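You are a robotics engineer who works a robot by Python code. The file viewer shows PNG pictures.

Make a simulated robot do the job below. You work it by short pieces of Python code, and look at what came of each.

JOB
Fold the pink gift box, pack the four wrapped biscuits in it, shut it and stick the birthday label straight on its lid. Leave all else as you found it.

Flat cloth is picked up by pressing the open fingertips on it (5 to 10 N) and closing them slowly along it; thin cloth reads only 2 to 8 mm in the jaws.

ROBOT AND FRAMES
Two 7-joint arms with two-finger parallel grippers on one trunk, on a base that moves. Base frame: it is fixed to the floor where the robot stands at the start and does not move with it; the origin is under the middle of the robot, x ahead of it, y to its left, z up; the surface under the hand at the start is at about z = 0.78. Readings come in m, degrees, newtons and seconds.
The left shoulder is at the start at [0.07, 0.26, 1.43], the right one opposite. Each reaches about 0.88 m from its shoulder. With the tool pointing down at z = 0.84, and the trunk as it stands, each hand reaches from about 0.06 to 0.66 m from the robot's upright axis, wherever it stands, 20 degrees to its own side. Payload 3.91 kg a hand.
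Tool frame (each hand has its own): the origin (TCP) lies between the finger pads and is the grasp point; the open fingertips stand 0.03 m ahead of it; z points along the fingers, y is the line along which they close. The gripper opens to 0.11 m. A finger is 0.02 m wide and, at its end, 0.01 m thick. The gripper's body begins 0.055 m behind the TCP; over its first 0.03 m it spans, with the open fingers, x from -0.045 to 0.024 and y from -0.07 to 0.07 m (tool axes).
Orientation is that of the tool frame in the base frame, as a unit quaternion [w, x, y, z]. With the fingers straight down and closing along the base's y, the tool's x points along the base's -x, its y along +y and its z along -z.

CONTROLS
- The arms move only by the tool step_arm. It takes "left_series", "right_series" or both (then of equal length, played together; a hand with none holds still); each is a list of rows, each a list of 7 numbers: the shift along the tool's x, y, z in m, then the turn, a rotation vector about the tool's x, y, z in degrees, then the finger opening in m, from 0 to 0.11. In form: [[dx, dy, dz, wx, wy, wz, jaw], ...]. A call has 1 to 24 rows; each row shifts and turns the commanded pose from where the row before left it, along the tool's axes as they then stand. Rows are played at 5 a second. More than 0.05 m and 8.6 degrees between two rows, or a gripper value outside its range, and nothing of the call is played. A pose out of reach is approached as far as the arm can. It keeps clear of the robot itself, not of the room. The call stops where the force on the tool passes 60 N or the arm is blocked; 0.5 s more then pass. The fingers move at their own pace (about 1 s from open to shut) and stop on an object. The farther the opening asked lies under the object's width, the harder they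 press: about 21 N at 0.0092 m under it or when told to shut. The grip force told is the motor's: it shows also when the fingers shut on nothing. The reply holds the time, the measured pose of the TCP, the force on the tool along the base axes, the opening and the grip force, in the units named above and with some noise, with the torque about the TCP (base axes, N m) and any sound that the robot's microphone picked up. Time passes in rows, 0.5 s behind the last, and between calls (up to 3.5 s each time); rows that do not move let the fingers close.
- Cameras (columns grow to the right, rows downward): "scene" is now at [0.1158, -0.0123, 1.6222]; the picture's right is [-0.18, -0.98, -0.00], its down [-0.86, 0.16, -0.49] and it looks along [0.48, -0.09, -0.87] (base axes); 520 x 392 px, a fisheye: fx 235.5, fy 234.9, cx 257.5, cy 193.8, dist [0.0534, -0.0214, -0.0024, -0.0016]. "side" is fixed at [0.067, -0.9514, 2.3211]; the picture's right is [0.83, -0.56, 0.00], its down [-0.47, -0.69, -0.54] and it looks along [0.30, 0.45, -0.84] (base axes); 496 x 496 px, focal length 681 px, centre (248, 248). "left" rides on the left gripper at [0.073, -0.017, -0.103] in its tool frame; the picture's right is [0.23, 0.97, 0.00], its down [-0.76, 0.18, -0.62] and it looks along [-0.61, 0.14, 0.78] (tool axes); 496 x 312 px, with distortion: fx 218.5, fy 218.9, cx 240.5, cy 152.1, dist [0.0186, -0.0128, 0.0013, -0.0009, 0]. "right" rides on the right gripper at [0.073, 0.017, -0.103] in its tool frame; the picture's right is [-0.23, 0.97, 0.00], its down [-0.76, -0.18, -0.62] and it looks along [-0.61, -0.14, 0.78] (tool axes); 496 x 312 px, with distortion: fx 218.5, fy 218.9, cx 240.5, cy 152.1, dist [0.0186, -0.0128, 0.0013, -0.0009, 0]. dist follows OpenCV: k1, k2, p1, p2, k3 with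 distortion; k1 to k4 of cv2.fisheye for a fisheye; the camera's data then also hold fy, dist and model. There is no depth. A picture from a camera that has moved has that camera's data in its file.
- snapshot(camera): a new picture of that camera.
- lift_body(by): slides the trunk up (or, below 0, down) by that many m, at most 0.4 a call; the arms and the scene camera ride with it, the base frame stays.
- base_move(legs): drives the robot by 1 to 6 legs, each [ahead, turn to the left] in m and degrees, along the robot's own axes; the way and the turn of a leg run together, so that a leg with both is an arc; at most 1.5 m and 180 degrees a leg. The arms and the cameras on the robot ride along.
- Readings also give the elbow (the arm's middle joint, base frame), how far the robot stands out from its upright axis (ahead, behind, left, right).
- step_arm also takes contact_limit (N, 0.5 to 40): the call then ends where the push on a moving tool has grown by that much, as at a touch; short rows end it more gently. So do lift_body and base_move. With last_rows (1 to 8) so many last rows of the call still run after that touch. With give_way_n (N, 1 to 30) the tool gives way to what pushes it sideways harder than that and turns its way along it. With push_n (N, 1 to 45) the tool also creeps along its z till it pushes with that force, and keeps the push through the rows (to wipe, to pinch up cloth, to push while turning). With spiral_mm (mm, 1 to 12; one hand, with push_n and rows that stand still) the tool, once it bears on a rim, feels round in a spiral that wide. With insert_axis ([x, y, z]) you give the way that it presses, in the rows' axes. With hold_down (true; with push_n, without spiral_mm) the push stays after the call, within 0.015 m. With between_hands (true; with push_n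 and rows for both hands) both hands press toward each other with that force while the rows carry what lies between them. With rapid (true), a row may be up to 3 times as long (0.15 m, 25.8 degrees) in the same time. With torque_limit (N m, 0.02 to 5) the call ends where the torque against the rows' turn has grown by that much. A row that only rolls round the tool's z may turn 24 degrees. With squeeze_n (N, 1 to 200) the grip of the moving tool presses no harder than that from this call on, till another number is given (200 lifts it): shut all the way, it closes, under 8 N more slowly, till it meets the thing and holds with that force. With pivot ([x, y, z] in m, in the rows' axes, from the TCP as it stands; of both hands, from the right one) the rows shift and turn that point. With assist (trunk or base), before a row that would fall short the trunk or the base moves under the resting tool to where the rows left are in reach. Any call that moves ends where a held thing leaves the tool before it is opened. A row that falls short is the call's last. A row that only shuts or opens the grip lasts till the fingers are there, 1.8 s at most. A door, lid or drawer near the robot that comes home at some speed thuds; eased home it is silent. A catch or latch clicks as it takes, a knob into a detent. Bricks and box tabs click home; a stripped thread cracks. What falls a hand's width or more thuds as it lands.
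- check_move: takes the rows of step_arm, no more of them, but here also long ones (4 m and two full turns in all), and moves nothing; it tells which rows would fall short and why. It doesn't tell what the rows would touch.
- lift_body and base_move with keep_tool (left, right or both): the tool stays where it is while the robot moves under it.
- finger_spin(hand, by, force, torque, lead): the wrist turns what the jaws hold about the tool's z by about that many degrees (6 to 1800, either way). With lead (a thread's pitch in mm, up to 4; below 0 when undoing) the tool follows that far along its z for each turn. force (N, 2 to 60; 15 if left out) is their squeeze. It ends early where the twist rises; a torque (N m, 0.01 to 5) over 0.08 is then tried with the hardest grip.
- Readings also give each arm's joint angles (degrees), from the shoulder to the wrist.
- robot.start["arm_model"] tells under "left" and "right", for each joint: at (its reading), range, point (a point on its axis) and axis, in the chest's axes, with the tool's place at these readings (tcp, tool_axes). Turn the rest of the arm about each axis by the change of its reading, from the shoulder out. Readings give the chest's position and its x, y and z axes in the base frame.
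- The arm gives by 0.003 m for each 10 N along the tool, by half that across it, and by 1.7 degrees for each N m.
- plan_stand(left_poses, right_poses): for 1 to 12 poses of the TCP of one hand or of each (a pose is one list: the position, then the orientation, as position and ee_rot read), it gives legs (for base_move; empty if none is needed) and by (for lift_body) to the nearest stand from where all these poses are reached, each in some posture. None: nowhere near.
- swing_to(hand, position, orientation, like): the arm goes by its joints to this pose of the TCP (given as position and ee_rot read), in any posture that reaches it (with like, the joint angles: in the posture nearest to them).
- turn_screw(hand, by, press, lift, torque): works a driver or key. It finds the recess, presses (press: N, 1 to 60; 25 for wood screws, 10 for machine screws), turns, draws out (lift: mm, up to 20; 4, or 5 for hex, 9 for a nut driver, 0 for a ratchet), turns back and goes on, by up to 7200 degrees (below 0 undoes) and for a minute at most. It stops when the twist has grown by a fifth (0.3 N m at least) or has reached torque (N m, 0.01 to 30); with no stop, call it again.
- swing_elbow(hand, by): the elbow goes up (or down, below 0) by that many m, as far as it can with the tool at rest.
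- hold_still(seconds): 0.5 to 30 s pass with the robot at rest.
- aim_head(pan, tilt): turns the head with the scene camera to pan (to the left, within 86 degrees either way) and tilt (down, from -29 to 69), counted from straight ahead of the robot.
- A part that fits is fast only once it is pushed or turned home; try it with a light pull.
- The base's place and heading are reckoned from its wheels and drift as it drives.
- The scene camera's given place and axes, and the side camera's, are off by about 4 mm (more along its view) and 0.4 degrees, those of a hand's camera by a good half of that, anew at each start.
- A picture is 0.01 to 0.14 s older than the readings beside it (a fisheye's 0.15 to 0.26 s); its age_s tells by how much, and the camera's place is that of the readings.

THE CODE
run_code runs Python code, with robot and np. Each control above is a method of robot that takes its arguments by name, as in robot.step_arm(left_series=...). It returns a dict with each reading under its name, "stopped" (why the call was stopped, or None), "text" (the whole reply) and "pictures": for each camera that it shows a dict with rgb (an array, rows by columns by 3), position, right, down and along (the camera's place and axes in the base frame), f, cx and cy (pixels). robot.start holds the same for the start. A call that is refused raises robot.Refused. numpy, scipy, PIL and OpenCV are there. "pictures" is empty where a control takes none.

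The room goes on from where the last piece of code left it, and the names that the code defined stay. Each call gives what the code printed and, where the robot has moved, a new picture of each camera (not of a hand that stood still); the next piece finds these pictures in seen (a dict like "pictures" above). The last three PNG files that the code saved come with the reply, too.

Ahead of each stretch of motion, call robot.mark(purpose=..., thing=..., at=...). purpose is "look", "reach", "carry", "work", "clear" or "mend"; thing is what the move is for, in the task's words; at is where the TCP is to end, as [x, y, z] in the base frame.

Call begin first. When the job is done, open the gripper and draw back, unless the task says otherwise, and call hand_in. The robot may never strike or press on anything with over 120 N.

Request:
begin()

```text
The code runs in /workdir/runs/start0.
t: 0.0
left_position: [0.6418, 0.1103, 1.0387]
left_ee_rot: [0.001, 0.0, 1.0, -0.001]
left_wrist_force: [0.1, -0.3, -0.4]
left_ft_torque: [-0.01, 0.01, -0.04]
left_finger_gap: 0.1103
left_finger_force: 0.0
left_joint angles: [42.8, -10.1, -11.3, 61.5, 1.8, -105.2, 13.4]
left_elbow: [0.3466, 0.1869, 1.1777]
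right_position: [0.4956, -0.359, 1.0296]
right_ee_rot: [0.001, 0.001, 1.0, 0.001]
right_wrist_force: [-0.1, 0.5, 0.1]
right_ft_torque: [0.0, 0.0, -0.02]
right_finger_gap: 0.1101
right_finger_force: 0.2
right_joint angles: [69.3, 47.8, -83.6, 94.5, -81.7, -14.5, 134.9]
right_elbow: [0.3323, -0.5192, 1.3345]
trunk travel left (down, up): [-0.94, 0.0]
robot x, y, heading: [0.0002, 0.0012, -0.1]
stands out: [0.688, 0.284, 0.326, 0.594]
chest position: [0.0012, -0.0003, 1.4293]
chest axes: [[1.0, 0.0, -0.0002], [0.0, 1.0, 0.0002], [0.0002, -0.0002, 1.0]]
head pan, tilt: [-10.4, 60.6]
at 0 s; pictures: scene, right, left, side
```

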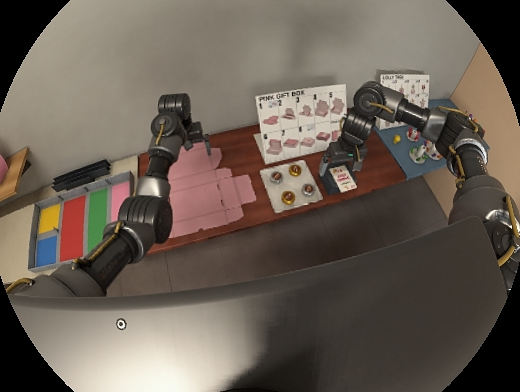

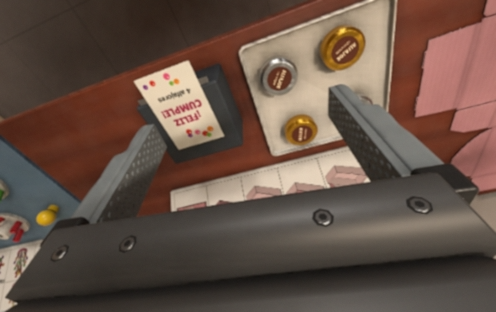

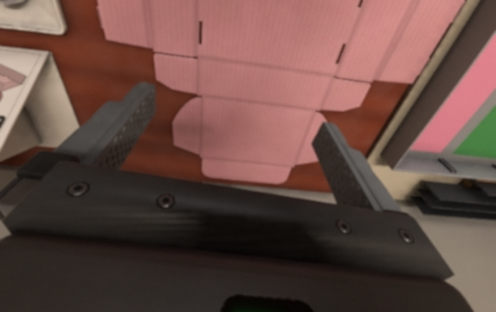

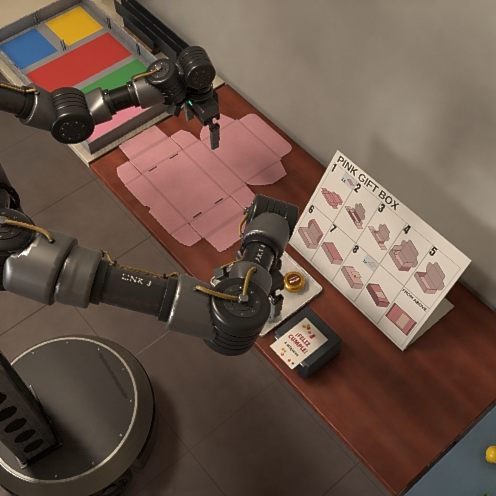

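```python
import cv2, os, json
from PIL import Image
print(os.getcwd())
print(robot.start.keys())
P=robot.start['pictures']
for k,v in P.items():
    print(k,{a:(b if a!='rgb' else b.shape) for a,b in v.items()})
def save(img,name,scale=1,crop=None):
    im=img
    if crop is not None:
        x0,y0,x1,y1=crop; im=im[y0:y1,x0:x1]
    im=cv2.resize(np.ascontiguousarray(im),None,fx=scale,fy=scale,interpolation=cv2.INTER_CUBIC)
    Image.fromarray(im).save(name)
save(P['side']['rgb'],'side_card.png',5,(280,135,490,365))
save(P['side']['rgb'],'side_box.png',5,(100,95,310,265))
save(P['scene']['rgb'],'scene_card.png',7,(240,70,380,220))
print(robot.start['arm_model'])
```

```text
/workdir/runs/start0
dict_keys(['stopped', 'text', 't', 'left_position', 'left_ee_rot', 'left_wrist_force', 'left_ft_torque', 'left_finger_gap', 'left_finger_force', 'left_joint angles', 'left_elbow', 'right_position', 'right_ee_rot', 'right_wrist_force', 'right_ft_torque', 'right_finger_gap', 'right_finger_force', 'right_joint angles', 'right_elbow', 'trunk travel left (down, up)', 'robot x, y, heading', 'stands out', 'chest position', 'chest axes', 'head pan, tilt', 'pictures', 'arm_model'])
scene {'position': array([ 0.1158, -0.0123,  1.6222]), 'right': array([-1.807e-01, -9.835e-01, -1.000e-04]), 'down': array([-0.8569,  0.1575, -0.4908]), 'along': array([ 0.4828, -0.0886, -0.8713]), 'f': 235.5, 'cx': 257.5, 'cy': 193.8, 'fy': 234.9, 'dist': array([ 0.0534, -0.0214, -0.0024, -0.0016]), 'model': 'fisheye', 'age_s': 0.199, 'rgb': (392, 520, 3)}
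right {'position': array([ 0.422 , -0.3421,  1.1342]), 'right': array([2.288e-01, 9.735e-01, 5.000e-04]), 'down': array([ 0.7599, -0.179 ,  0.6249]), 'along': array([ 0.6085, -0.1426, -0.7807]), 'f': 218.5, 'cx': 240.5, 'cy': 152.1, 'fy': 218.9, 'dist': array([ 0.0186, -0.0128,  0.0013, -0.0009,  0.    ]), 'model': 'radial', 'age_s': 0.016, 'rgb': (312, 496, 3)}
left {'position': array([0.5691, 0.0926, 1.1423]), 'right': array([-2.261e-01,  9.741e-01,  6.000e-04]), 'down': array([0.7629, 0.1767, 0.6218]), 'along': array([ 0.6056,  0.1409, -0.7831]), 'f': 218.5, 'cx': 240.5, 'cy': 152.1, 'fy': 218.9, 'dist': array([ 0.0186, -0.0128,  0.0013, -0.0009,  0.    ]), 'model': 'radial', 'age_s': 0.038, 'rgb': (312, 496, 3)}
side {'position': array([ 0.067 , -0.9514,  2.3211]), 'right': array([ 0.8282, -0.5605,  0.    ]), 'down': array([-0.4702, -0.6949, -0.5441]), 'along': array([ 0.3049,  0.4506, -0.839 ]), 'f': 681.4, 'cx': 248.0, 'cy': 248.0, 'age_s': 0.086, 'rgb': (496, 496, 3)}
{'left': {'at': [42.78, -10.08, -11.31, 61.5, 1.79, -105.22, 13.36], 'range': [[-66.0, 170.0], [-23.0, 147.0], [-147.0, 147.0], [2.0, 144.0], [-84.0, 84.0], [-115.0, 115.0], [-172.0, 172.0]], 'point': [[0.0697, 0.188, 0.0001], [0.0697, 0.2604, 0.0], [0.1456, 0.2405, -0.082], [0.3444, 0.1882, -0.2519], [0.5684, 0.1275, -0.2209], [0.6412, 0.1102, -0.2005], [0.6412, 0.1101, -0.2555]], 'axis': [[0.0, -1.0, 0.0002], [0.7339, 0.0001, 0.6793], [-0.6688, 0.1751, 0.7225], [-0.2605, -0.9654, -0.0072], [-0.2555, 0.0618, 0.9648], [-0.2313, -0.9729, 0.001], [-0.0001, 0.0011, 1.0]], 'slides': [False, False, False, False, False, False, False], 'tcp': [0.6412, 0.11, -0.3905], 'tool_axes': [[-1.0, 0.0003, -0.0001], [0.0003, 1.0, -0.0011], [0.0001, -0.0011, -1.0]]}, 'right': {'at': [69.27, 47.85, -83.6, 94.52, -81.73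, -14.47, 134.9], 'range': [[-66.0, 170.0], [-23.0, 147.0], [-147.0, 147.0], [2.0, 144.0], [-84.0, 84.0], [-115.0, 115.0], [-172.0, 172.0]], 'point': [[0.0697, -0.1875, 0.0001], [0.0697, -0.2599, 0.0001], [0.141, -0.3441, -0.0268], [0.3298, -0.5198, -0.0945], [0.5081, -0.3732, -0.1341], [0.4946, -0.3594, -0.2092], [0.4947, -0.3594, -0.2642]], 'axis': [[0.0, -1.0, 0.0002], [-0.3538, -0.0002, -0.9353], [0.6277, -0.7414, -0.2373], [0.2743, -0.0746, 0.9588], [0.6832, -0.6865, -0.2489], [0.7092, 0.7051, 0.0021], [0.0022, 0.0008, -1.0]], 'slides': [False, False, False, False, False, False, False], 'tcp': [0.495, -0.3593, -0.3992], 'tool_axes': [[-1.0, 0.0012, -0.0022], [0.0012, 1.0, 0.0008], [0.0022, 0.0008, -1.0]]}}
at 0 s; pictures: side_card.png, side_box.png, scene_card.png
```

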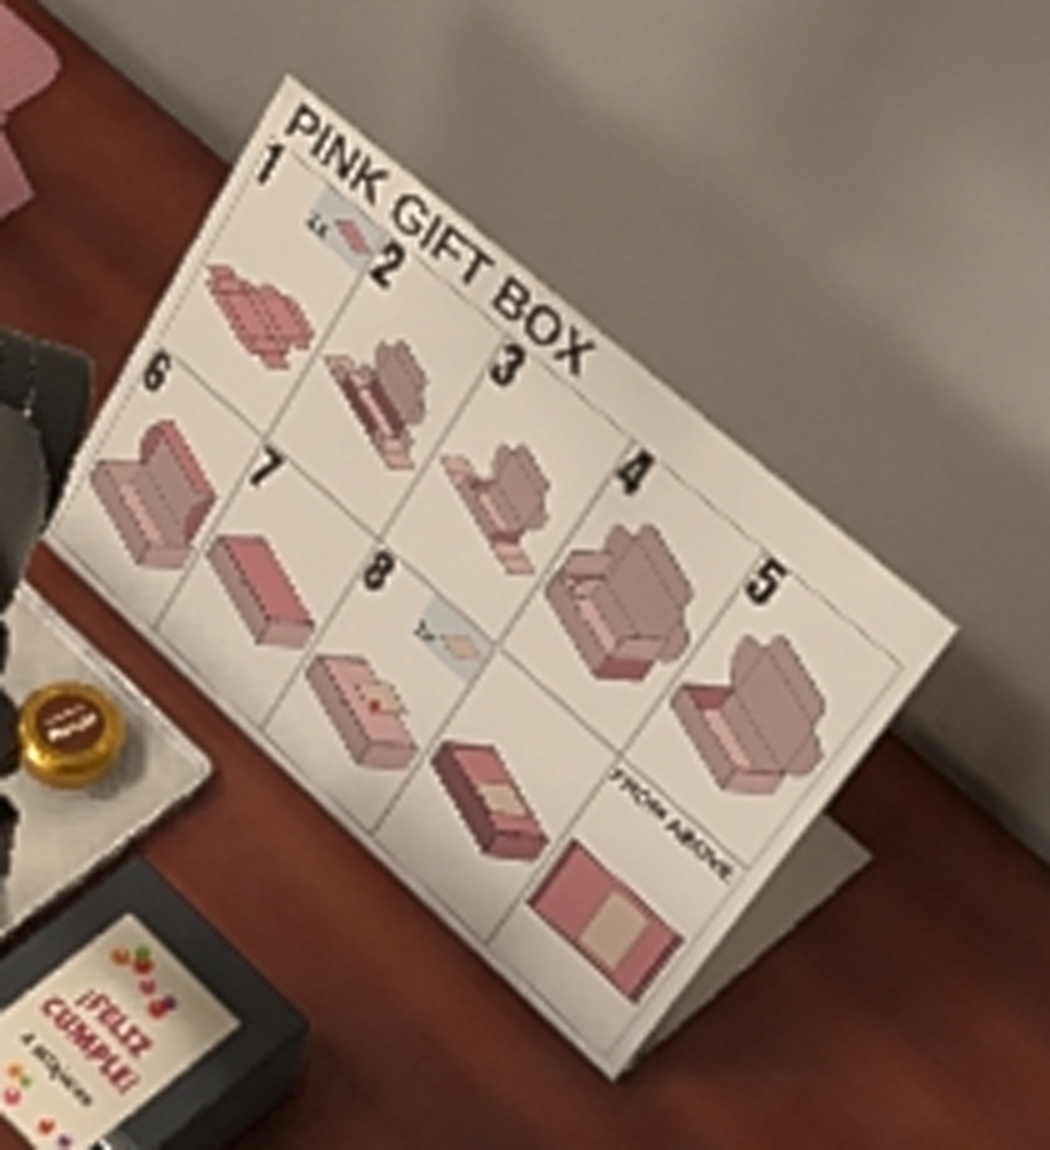

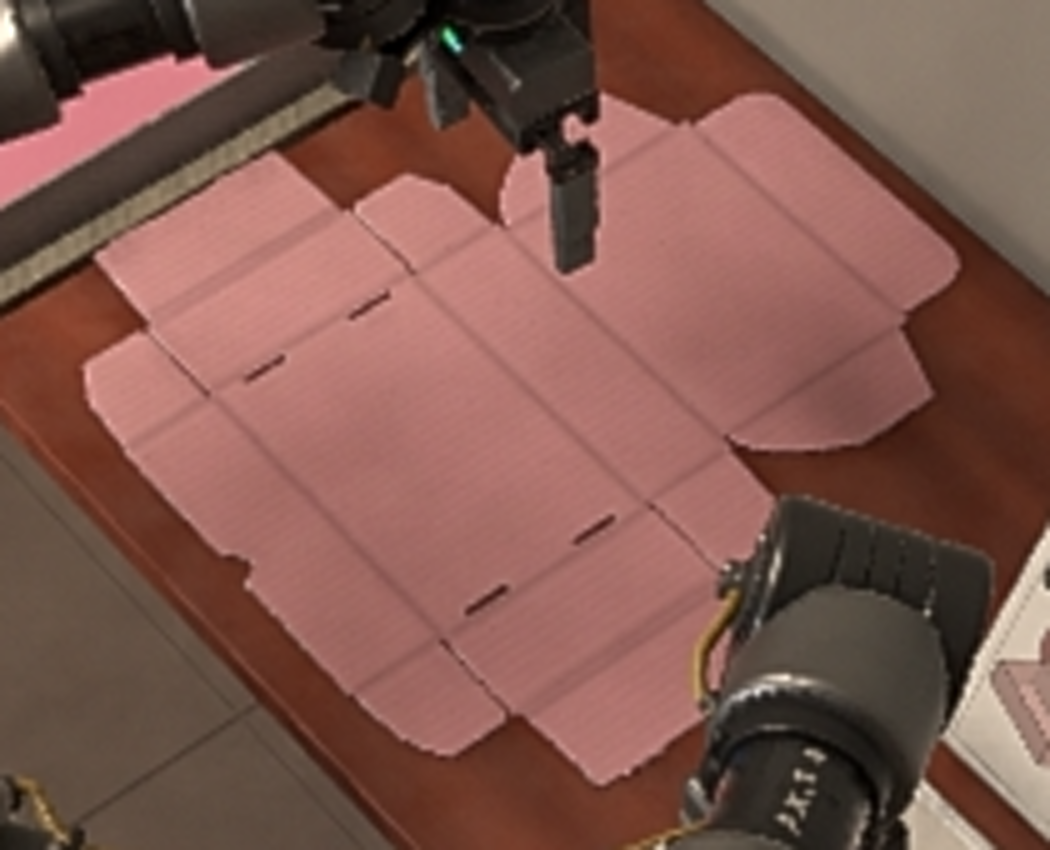

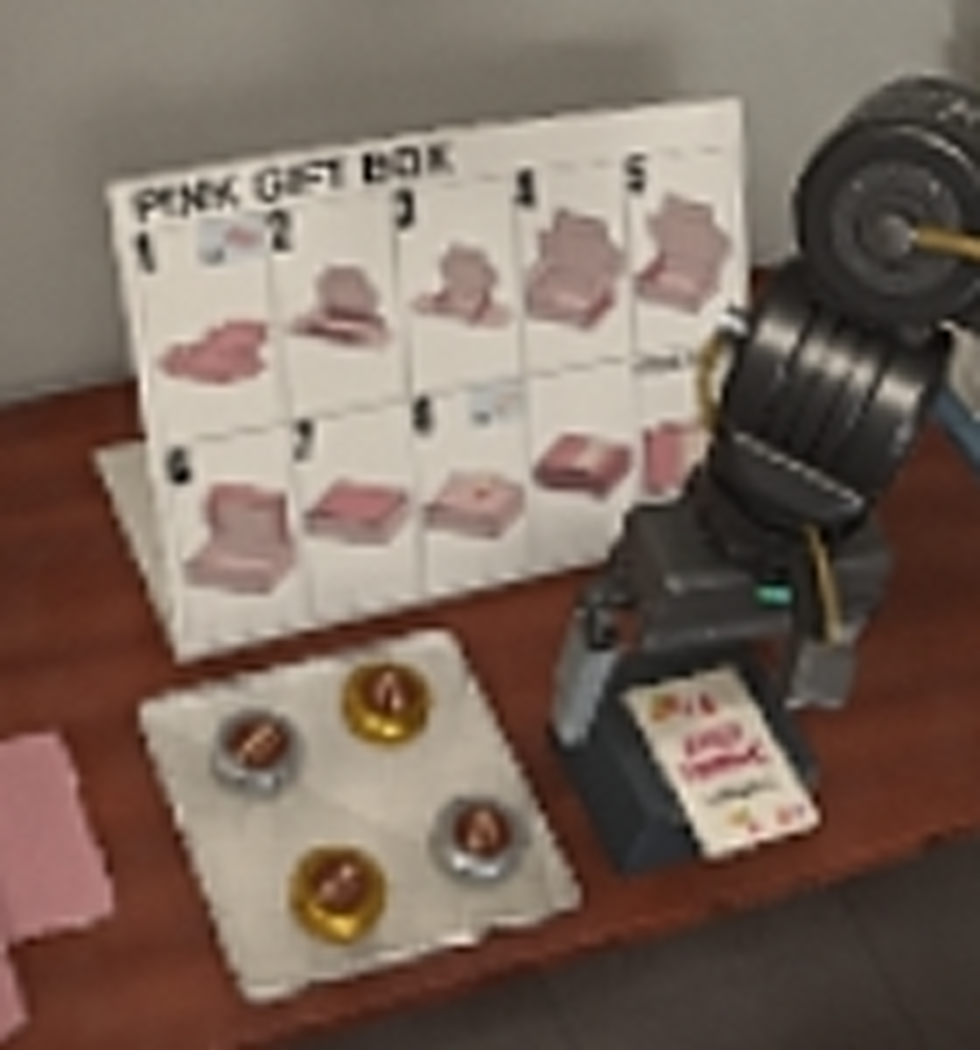

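```python
from scipy.spatial.transform import Rotation as Rot
def proj(cam,pts):
    pts=np.asarray(pts,float); sh=pts.shape[:-1]; p=pts.reshape(-1,3)-cam['position']
    X=p@cam['right'];Y=p@cam['down'];Z=p@cam['along']
    f=cam['f'];fy=cam.get('fy',f); m=cam.get('model')
    if m=='fisheye':
        r=np.hypot(X,Y); th=np.arctan2(r,Z); k=cam['dist']
        td=th*(1+k[0]*th**2+k[1]*th**4+k[2]*th**6+k[3]*th**8)
        s=td/np.maximum(r,1e-9); x=X*s;y=Y*s
    else:
        Z=np.where(Z>1e-4,Z,1e-4)
        x=X/Z;y=Y/Z
        if m=='radial':
            k1,k2,p1,p2,k3=cam['dist']; r2=x*x+y*y; r2c=np.minimum(r2,3.0)
            c=1+k1*r2c+k2*r2c**2+k3*r2c**3
            x,y=x*c+2*p1*x*y+p2*(r2+2*x*x), y*c+p1*(r2+2*y*y)+2*p2*x*y
    return np.stack([cam['cx']+f*x,cam['cy']+fy*y],-1).reshape(sh+(2,))
def ray(cam,uv):
    uv=np.asarray(uv,float).reshape(-1,1,2); f=cam['f'];fy=cam.get('fy',f)
    K=np.array([[f,0,cam['cx']],[0,fy,cam['cy']],[0,0,1]]); m=cam.get('model')
    if m=='fisheye': n=cv2.fisheye.undistortPoints(uv,K,np.array(cam['dist']))
    elif m=='radial': n=cv2.undistortPoints(uv,K,np.array(cam['dist']))
    else: n=cv2.undistortPoints(uv,K,None)
    n=n.reshape(-1,2)
    d=n[:,:1]*cam['right']+n[:,1:]*cam['down']+cam['along']
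    return d/np.linalg.norm(d,axis=1,keepdims=True)
def onz(cam,uv,z):
    d=ray(cam,uv); t=(z-cam['position'][2])/d[:,2]
    return cam['position']+d*t[:,None]
def tri(pairs):
    A=np.zeros((3,3));b=np.zeros(3);R=[]
    for cam,uv in pairs:
        d=ray(cam,uv)[0]; M=np.eye(3)-np.outer(d,d); A+=M;b+=M@cam['position'];R.append((M,cam['position']))
    x=np.linalg.solve(A,b)
    return x,[np.linalg.norm(M@(x-p)) for M,p in R]
def topview(cam,z,xr,yr,res=0.0005,grid=0.05):
    xs=np.arange(xr[1],xr[0],-res); ys=np.arange(yr[1],yr[0],-res)
    Xg,Yg=np.meshgrid(xs,ys,indexing='ij')
    uv=proj(cam,np.stack([Xg,Yg,np.full_like(Xg,z)],-1)).astype(np.float32)
    im=cv2.remap(np.ascontiguousarray(cam['rgb']).astype(np.uint8),uv[...,0],uv[...,1],cv2.INTER_CUBIC)
    if grid:
        for x in np.arange(np.ceil(xr[0]/grid)*grid,xr[1],grid):
            r=int(round((xr[1]-x)/res)); 
            cv2.putText(im,'%.2f'%x,(0,r-2),0,0.4,(0,255,255),1)
            for y in np.arange(np.ceil(yr[0]/grid)*grid,yr[1],grid):
                c=int(round((yr[1]-y)/res)); cv2.drawMarker(im,(c,r),(0,255,255),cv2.MARKER_CROSS,7,1)
        for y in np.arange(np.ceil(yr[0]/grid)*grid,yr[1],grid):
            c=int(round((yr[1]-y)/res)); cv2.putText(im,'%.2f'%y,(c+2,12),0,0.4,(0,255,255),1)
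    return im
def snap(name,n=1):
    acc=None
    for i in range(n):
        r=robot.snapshot(camera=name); c=r['pictures'][name]
        acc=c['rgb'].astype(float) if acc is None else acc+c['rgb']
    c=dict(c); c['rgb']=np.clip(acc/n+0.5,0,255).astype(np.uint8); return c
S0={k:snap(k,6) for k in ['side','scene','left','right']}
for k in ['side','scene','left']:
    Image.fromarray(topview(S0[k],0.78,(0.33,0.83),(-0.15,0.42),0.0005)).save('top_%s.png'%k)
print(robot.snapshot(camera='side')['text'])
```

```text
taken
at 0 s; pictures: top_side.png, top_scene.png, top_left.png
```

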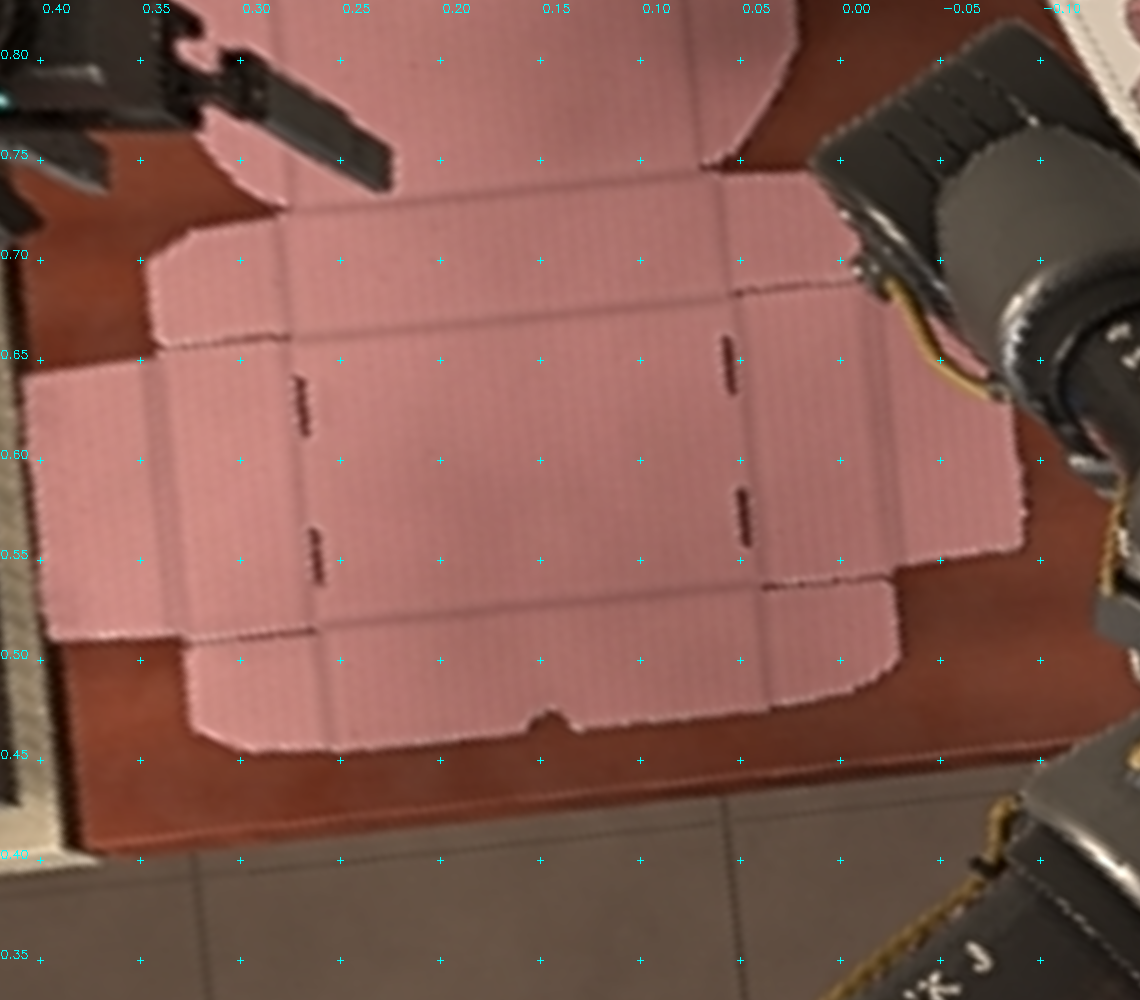

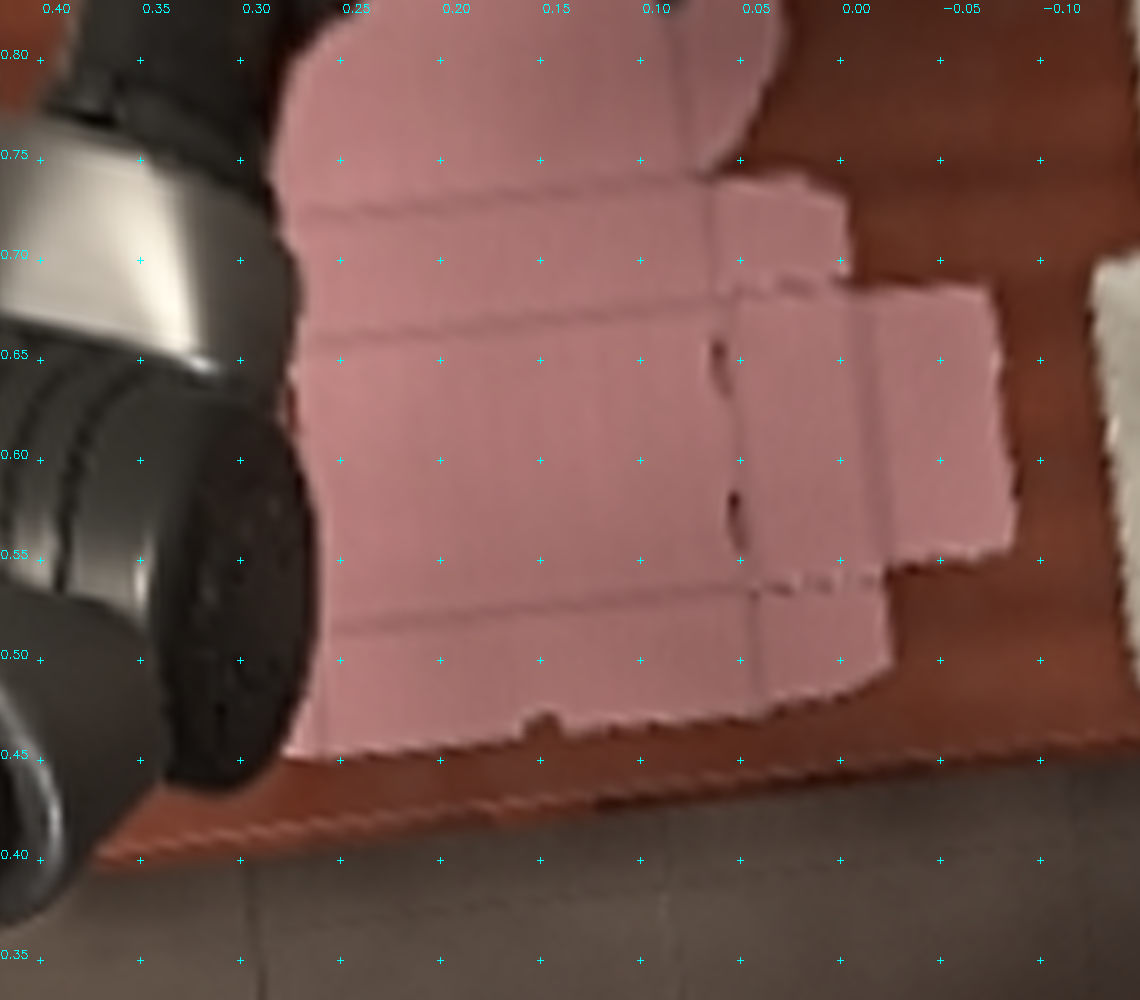

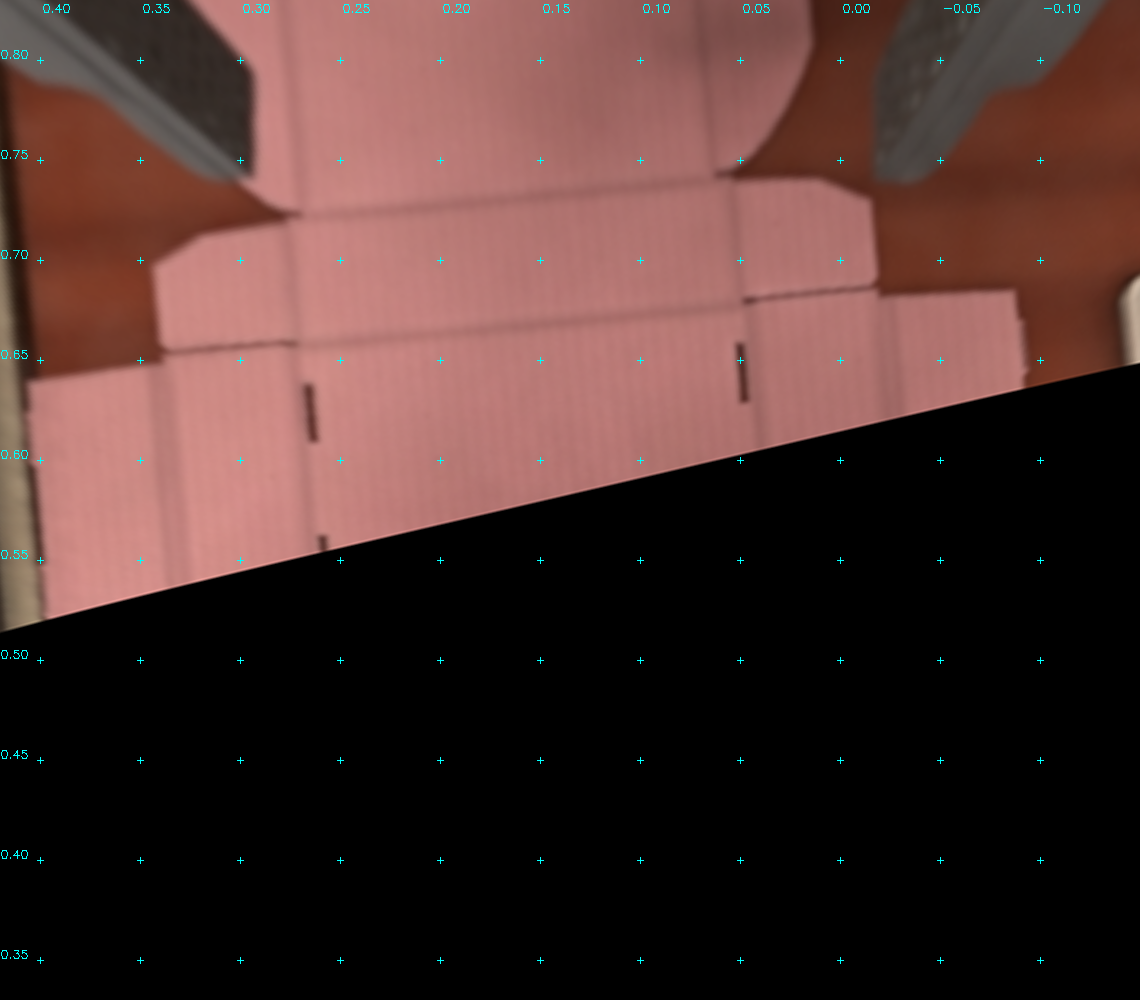

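```python
S0['side']=snap('side',16); S0['scene']=snap('scene',16); S0['left']=snap('left',12); S0['right']=snap('right',12)
# card rectification
c=np.array([[288,75],[958,628],[615,1080],[45,540]])/5+np.array([280,135])-0.4
W,H=1500,1000
Hm=cv2.getPerspectiveTransform(c.astype(np.float32),np.float32([[0,0],[W,0],[W,H],[0,H]]))
im=cv2.warpPerspective(S0['side']['rgb'],Hm,(W,H),flags=cv2.INTER_LANCZOS4)
Image.fromarray(im).save('card.png')
Image.fromarray(topview(S0['left'],0.78,(0.5,1.05),(-0.15,0.45),0.0005)).save('top_left.png')
Image.fromarray(topview(S0['side'],0.78,(0.38,1.1),(-0.6,0.5),0.0008)).save('top_side.png')
```

```text
at 0 s; pictures: card.png, top_left.png, top_side.png
```

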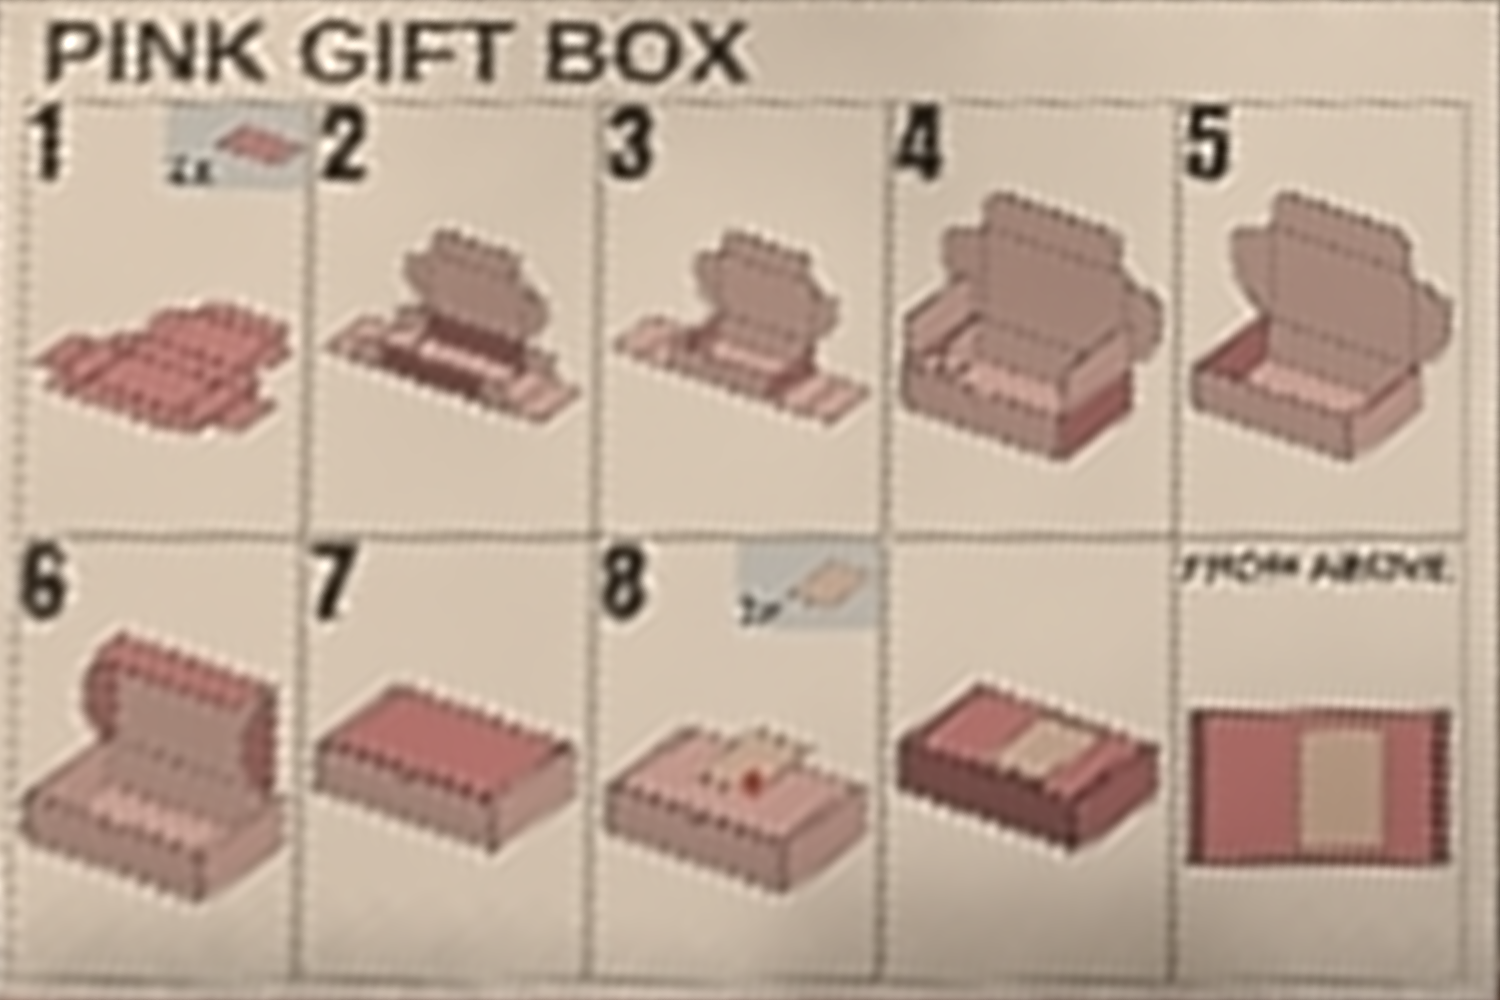

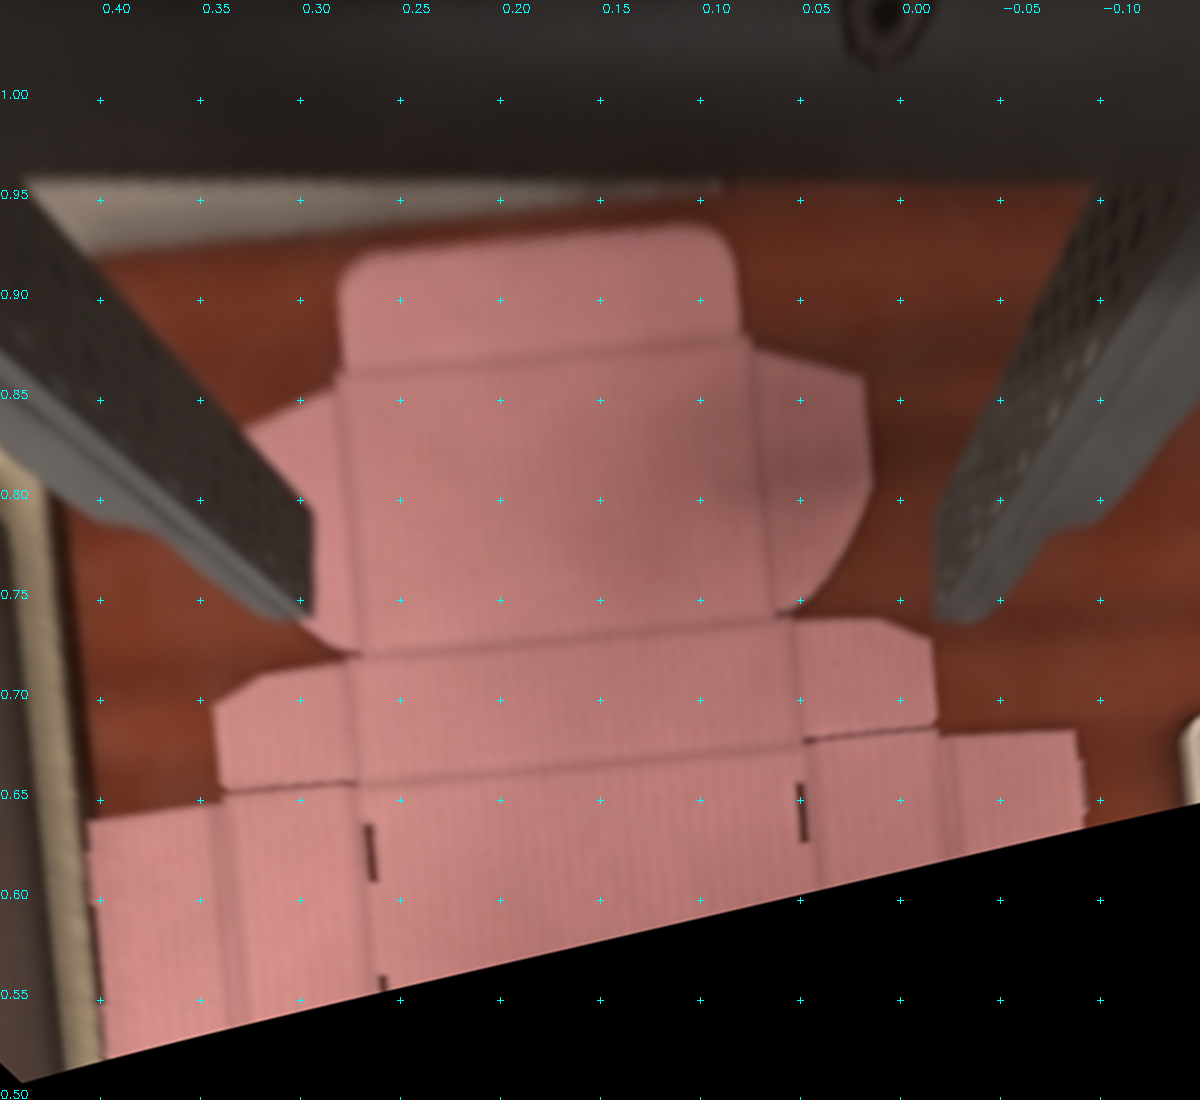

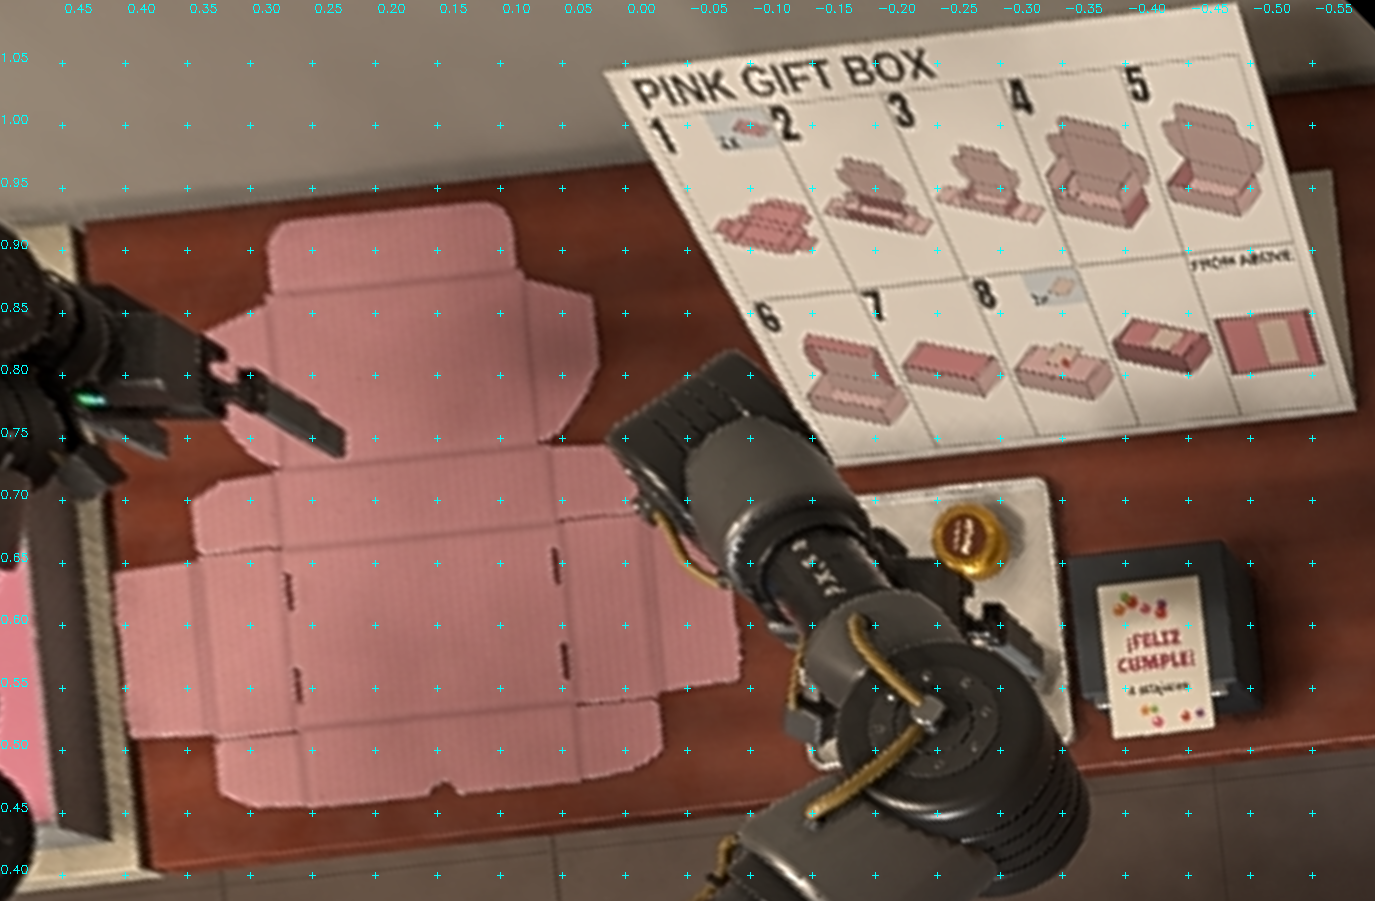

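```python
save(S0['left']['rgb'],'l.png',3.2,(60,0,496,230))
save(S0['right']['rgb'],'r.png',4.5,(110,0,420,220))
save(S0['side']['rgb'],'s.png',7,(60,80,260,260))
```

```text
at 0 s; pictures: l.png, r.png, s.png
```

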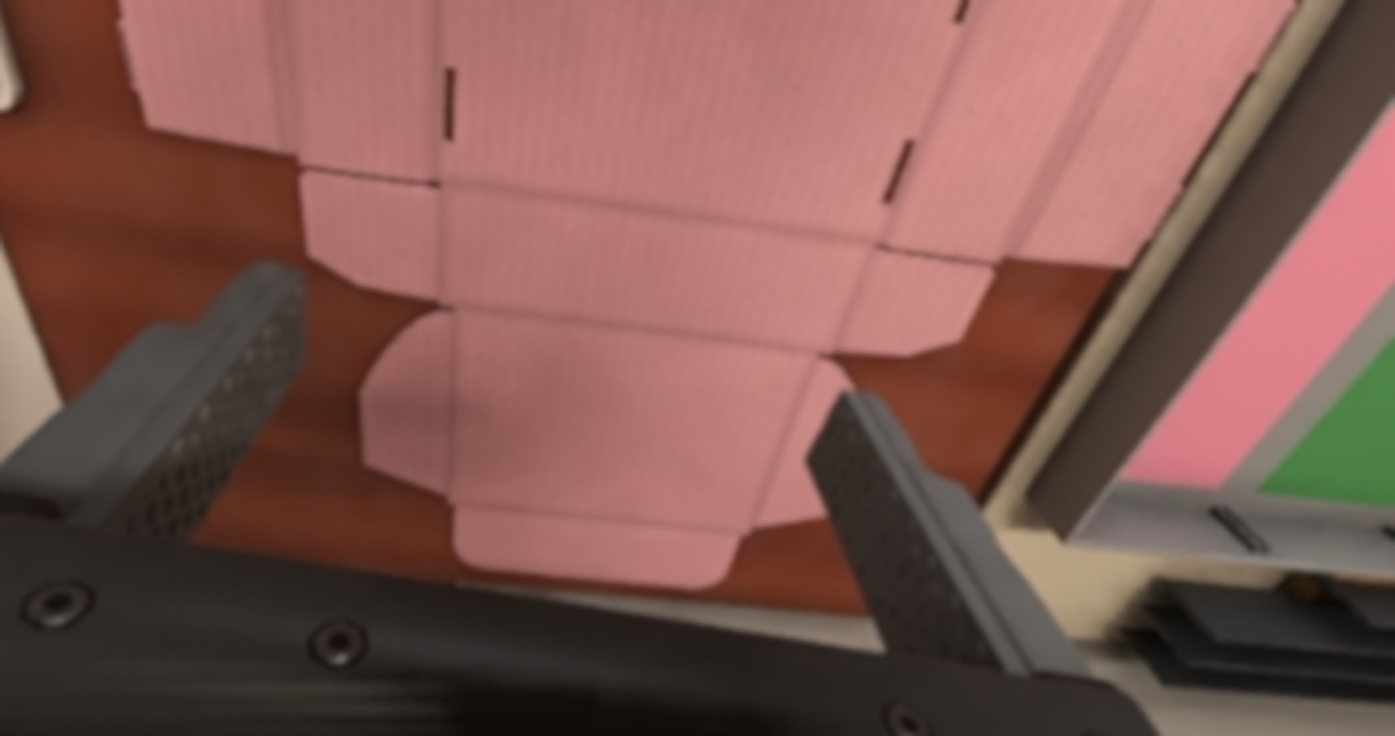

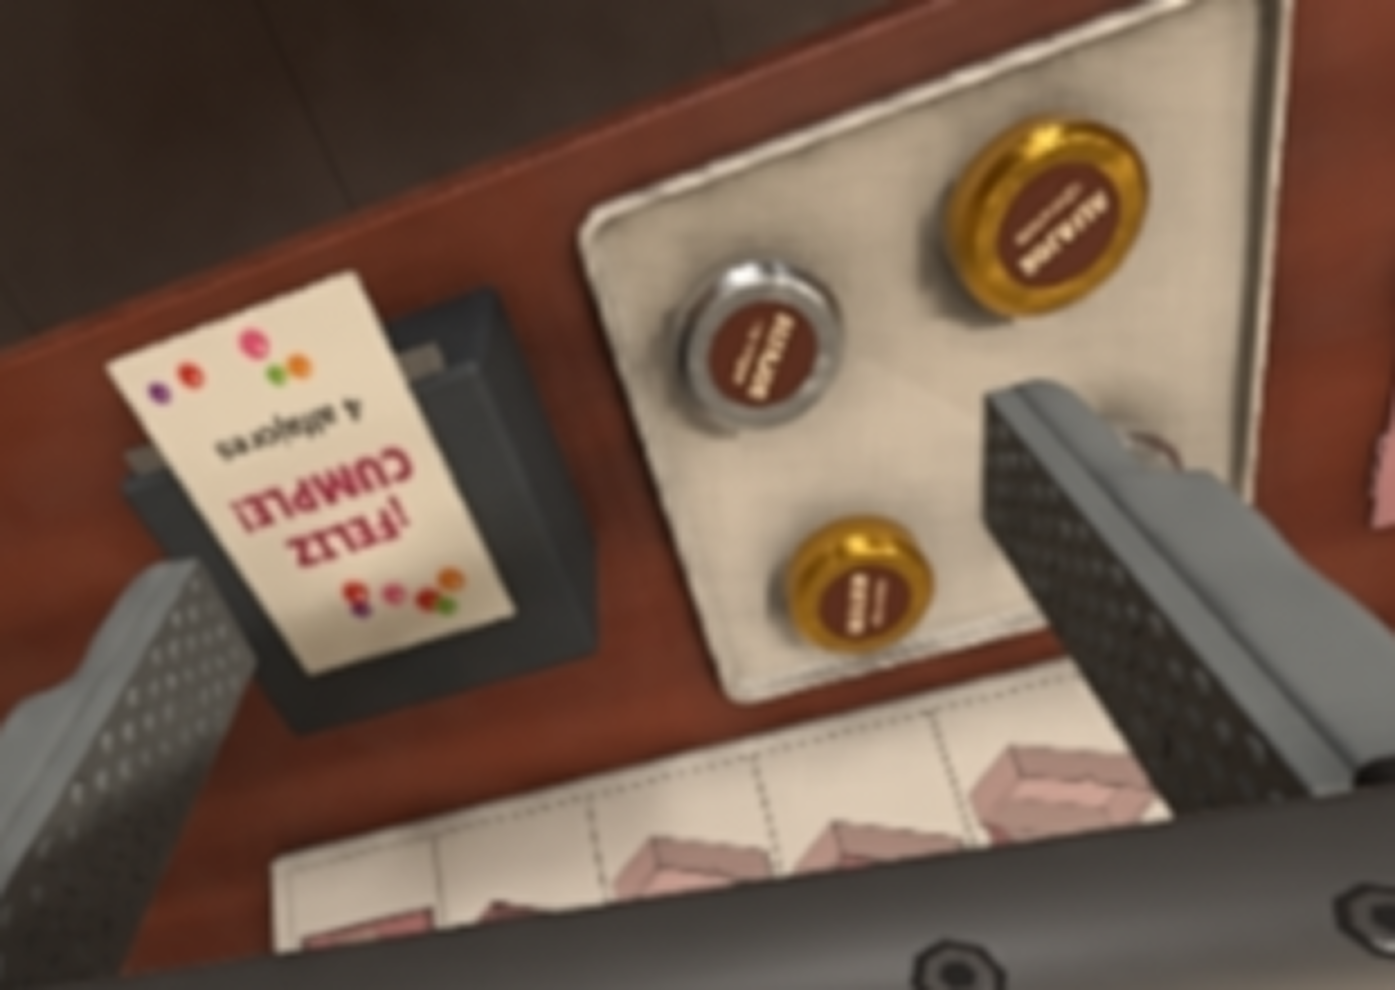

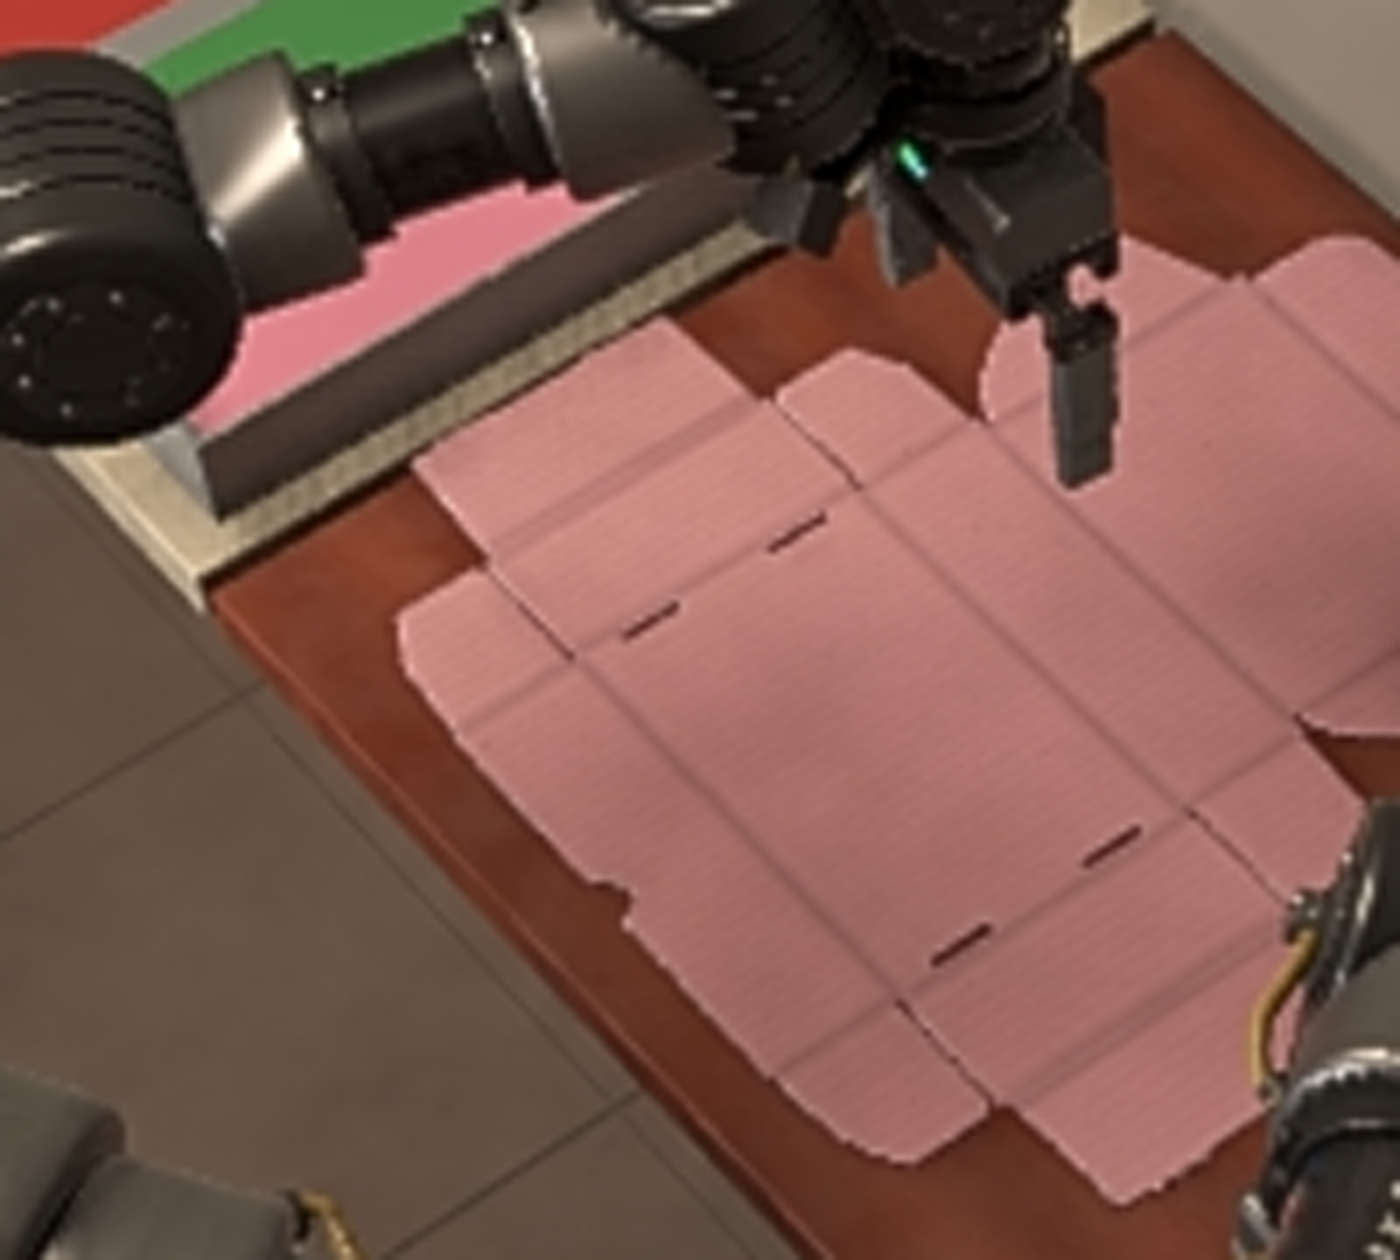

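```python
from scipy.optimize import least_squares
from scipy.ndimage import map_coordinates, gaussian_filter
def boxview(cam,c,yaw,z,ur,vr,res=0.0004,grid=0.02):
    us=np.arange(ur[1],ur[0],-res); vs=np.arange(vr[1],vr[0],-res)
    U,V=np.meshgrid(us,vs,indexing='ij'); cs,sn=np.cos(np.radians(yaw)),np.sin(np.radians(yaw))
    uv=proj(cam,np.stack([c[0]+cs*U-sn*V,c[1]+sn*U+cs*V,np.full_like(U,z)],-1)).astype(np.float32)
    im=cv2.remap(np.ascontiguousarray(cam['rgb']).astype(np.uint8),uv[...,0],uv[...,1],cv2.INTER_CUBIC)
    if grid:
        for x in np.arange(np.ceil(ur[0]/grid)*grid,ur[1],grid):
            r=int(round((ur[1]-x)/res)); cv2.putText(im,'%d'%round(x*1000),(0,r-2),0,0.35,(0,255,255),1)
            for y in np.arange(np.ceil(vr[0]/grid)*grid,vr[1],grid):
                cc=int(round((vr[1]-y)/res)); cv2.drawMarker(im,(cc,r),(0,255,255),cv2.MARKER_CROSS,5,1)
        for y in np.arange(np.ceil(vr[0]/grid)*grid,vr[1],grid):
            cc=int(round((vr[1]-y)/res)); cv2.putText(im,'%d'%round(y*1000),(cc+2,12),0,0.35,(0,255,255),1)
    return im
a=boxview(S0['side'],(0.5975,0.156),5.5,0.783,(-0.16,0.36),(-0.27,0.27))
b=boxview(S0['left'],(0.5965,0.153),5.5,0.783,(-0.16,0.36),(-0.27,0.27))
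c=boxview(S0['scene'],(0.5955,0.161),5.5,0.783,(-0.16,0.36),(-0.27,0.27))
Image.fromarray(a).save('a.png');Image.fromarray(b).save('b.png');Image.fromarray(c).save('c.png')
```

```text
at 0 s; pictures: a.png, b.png, c.png
```

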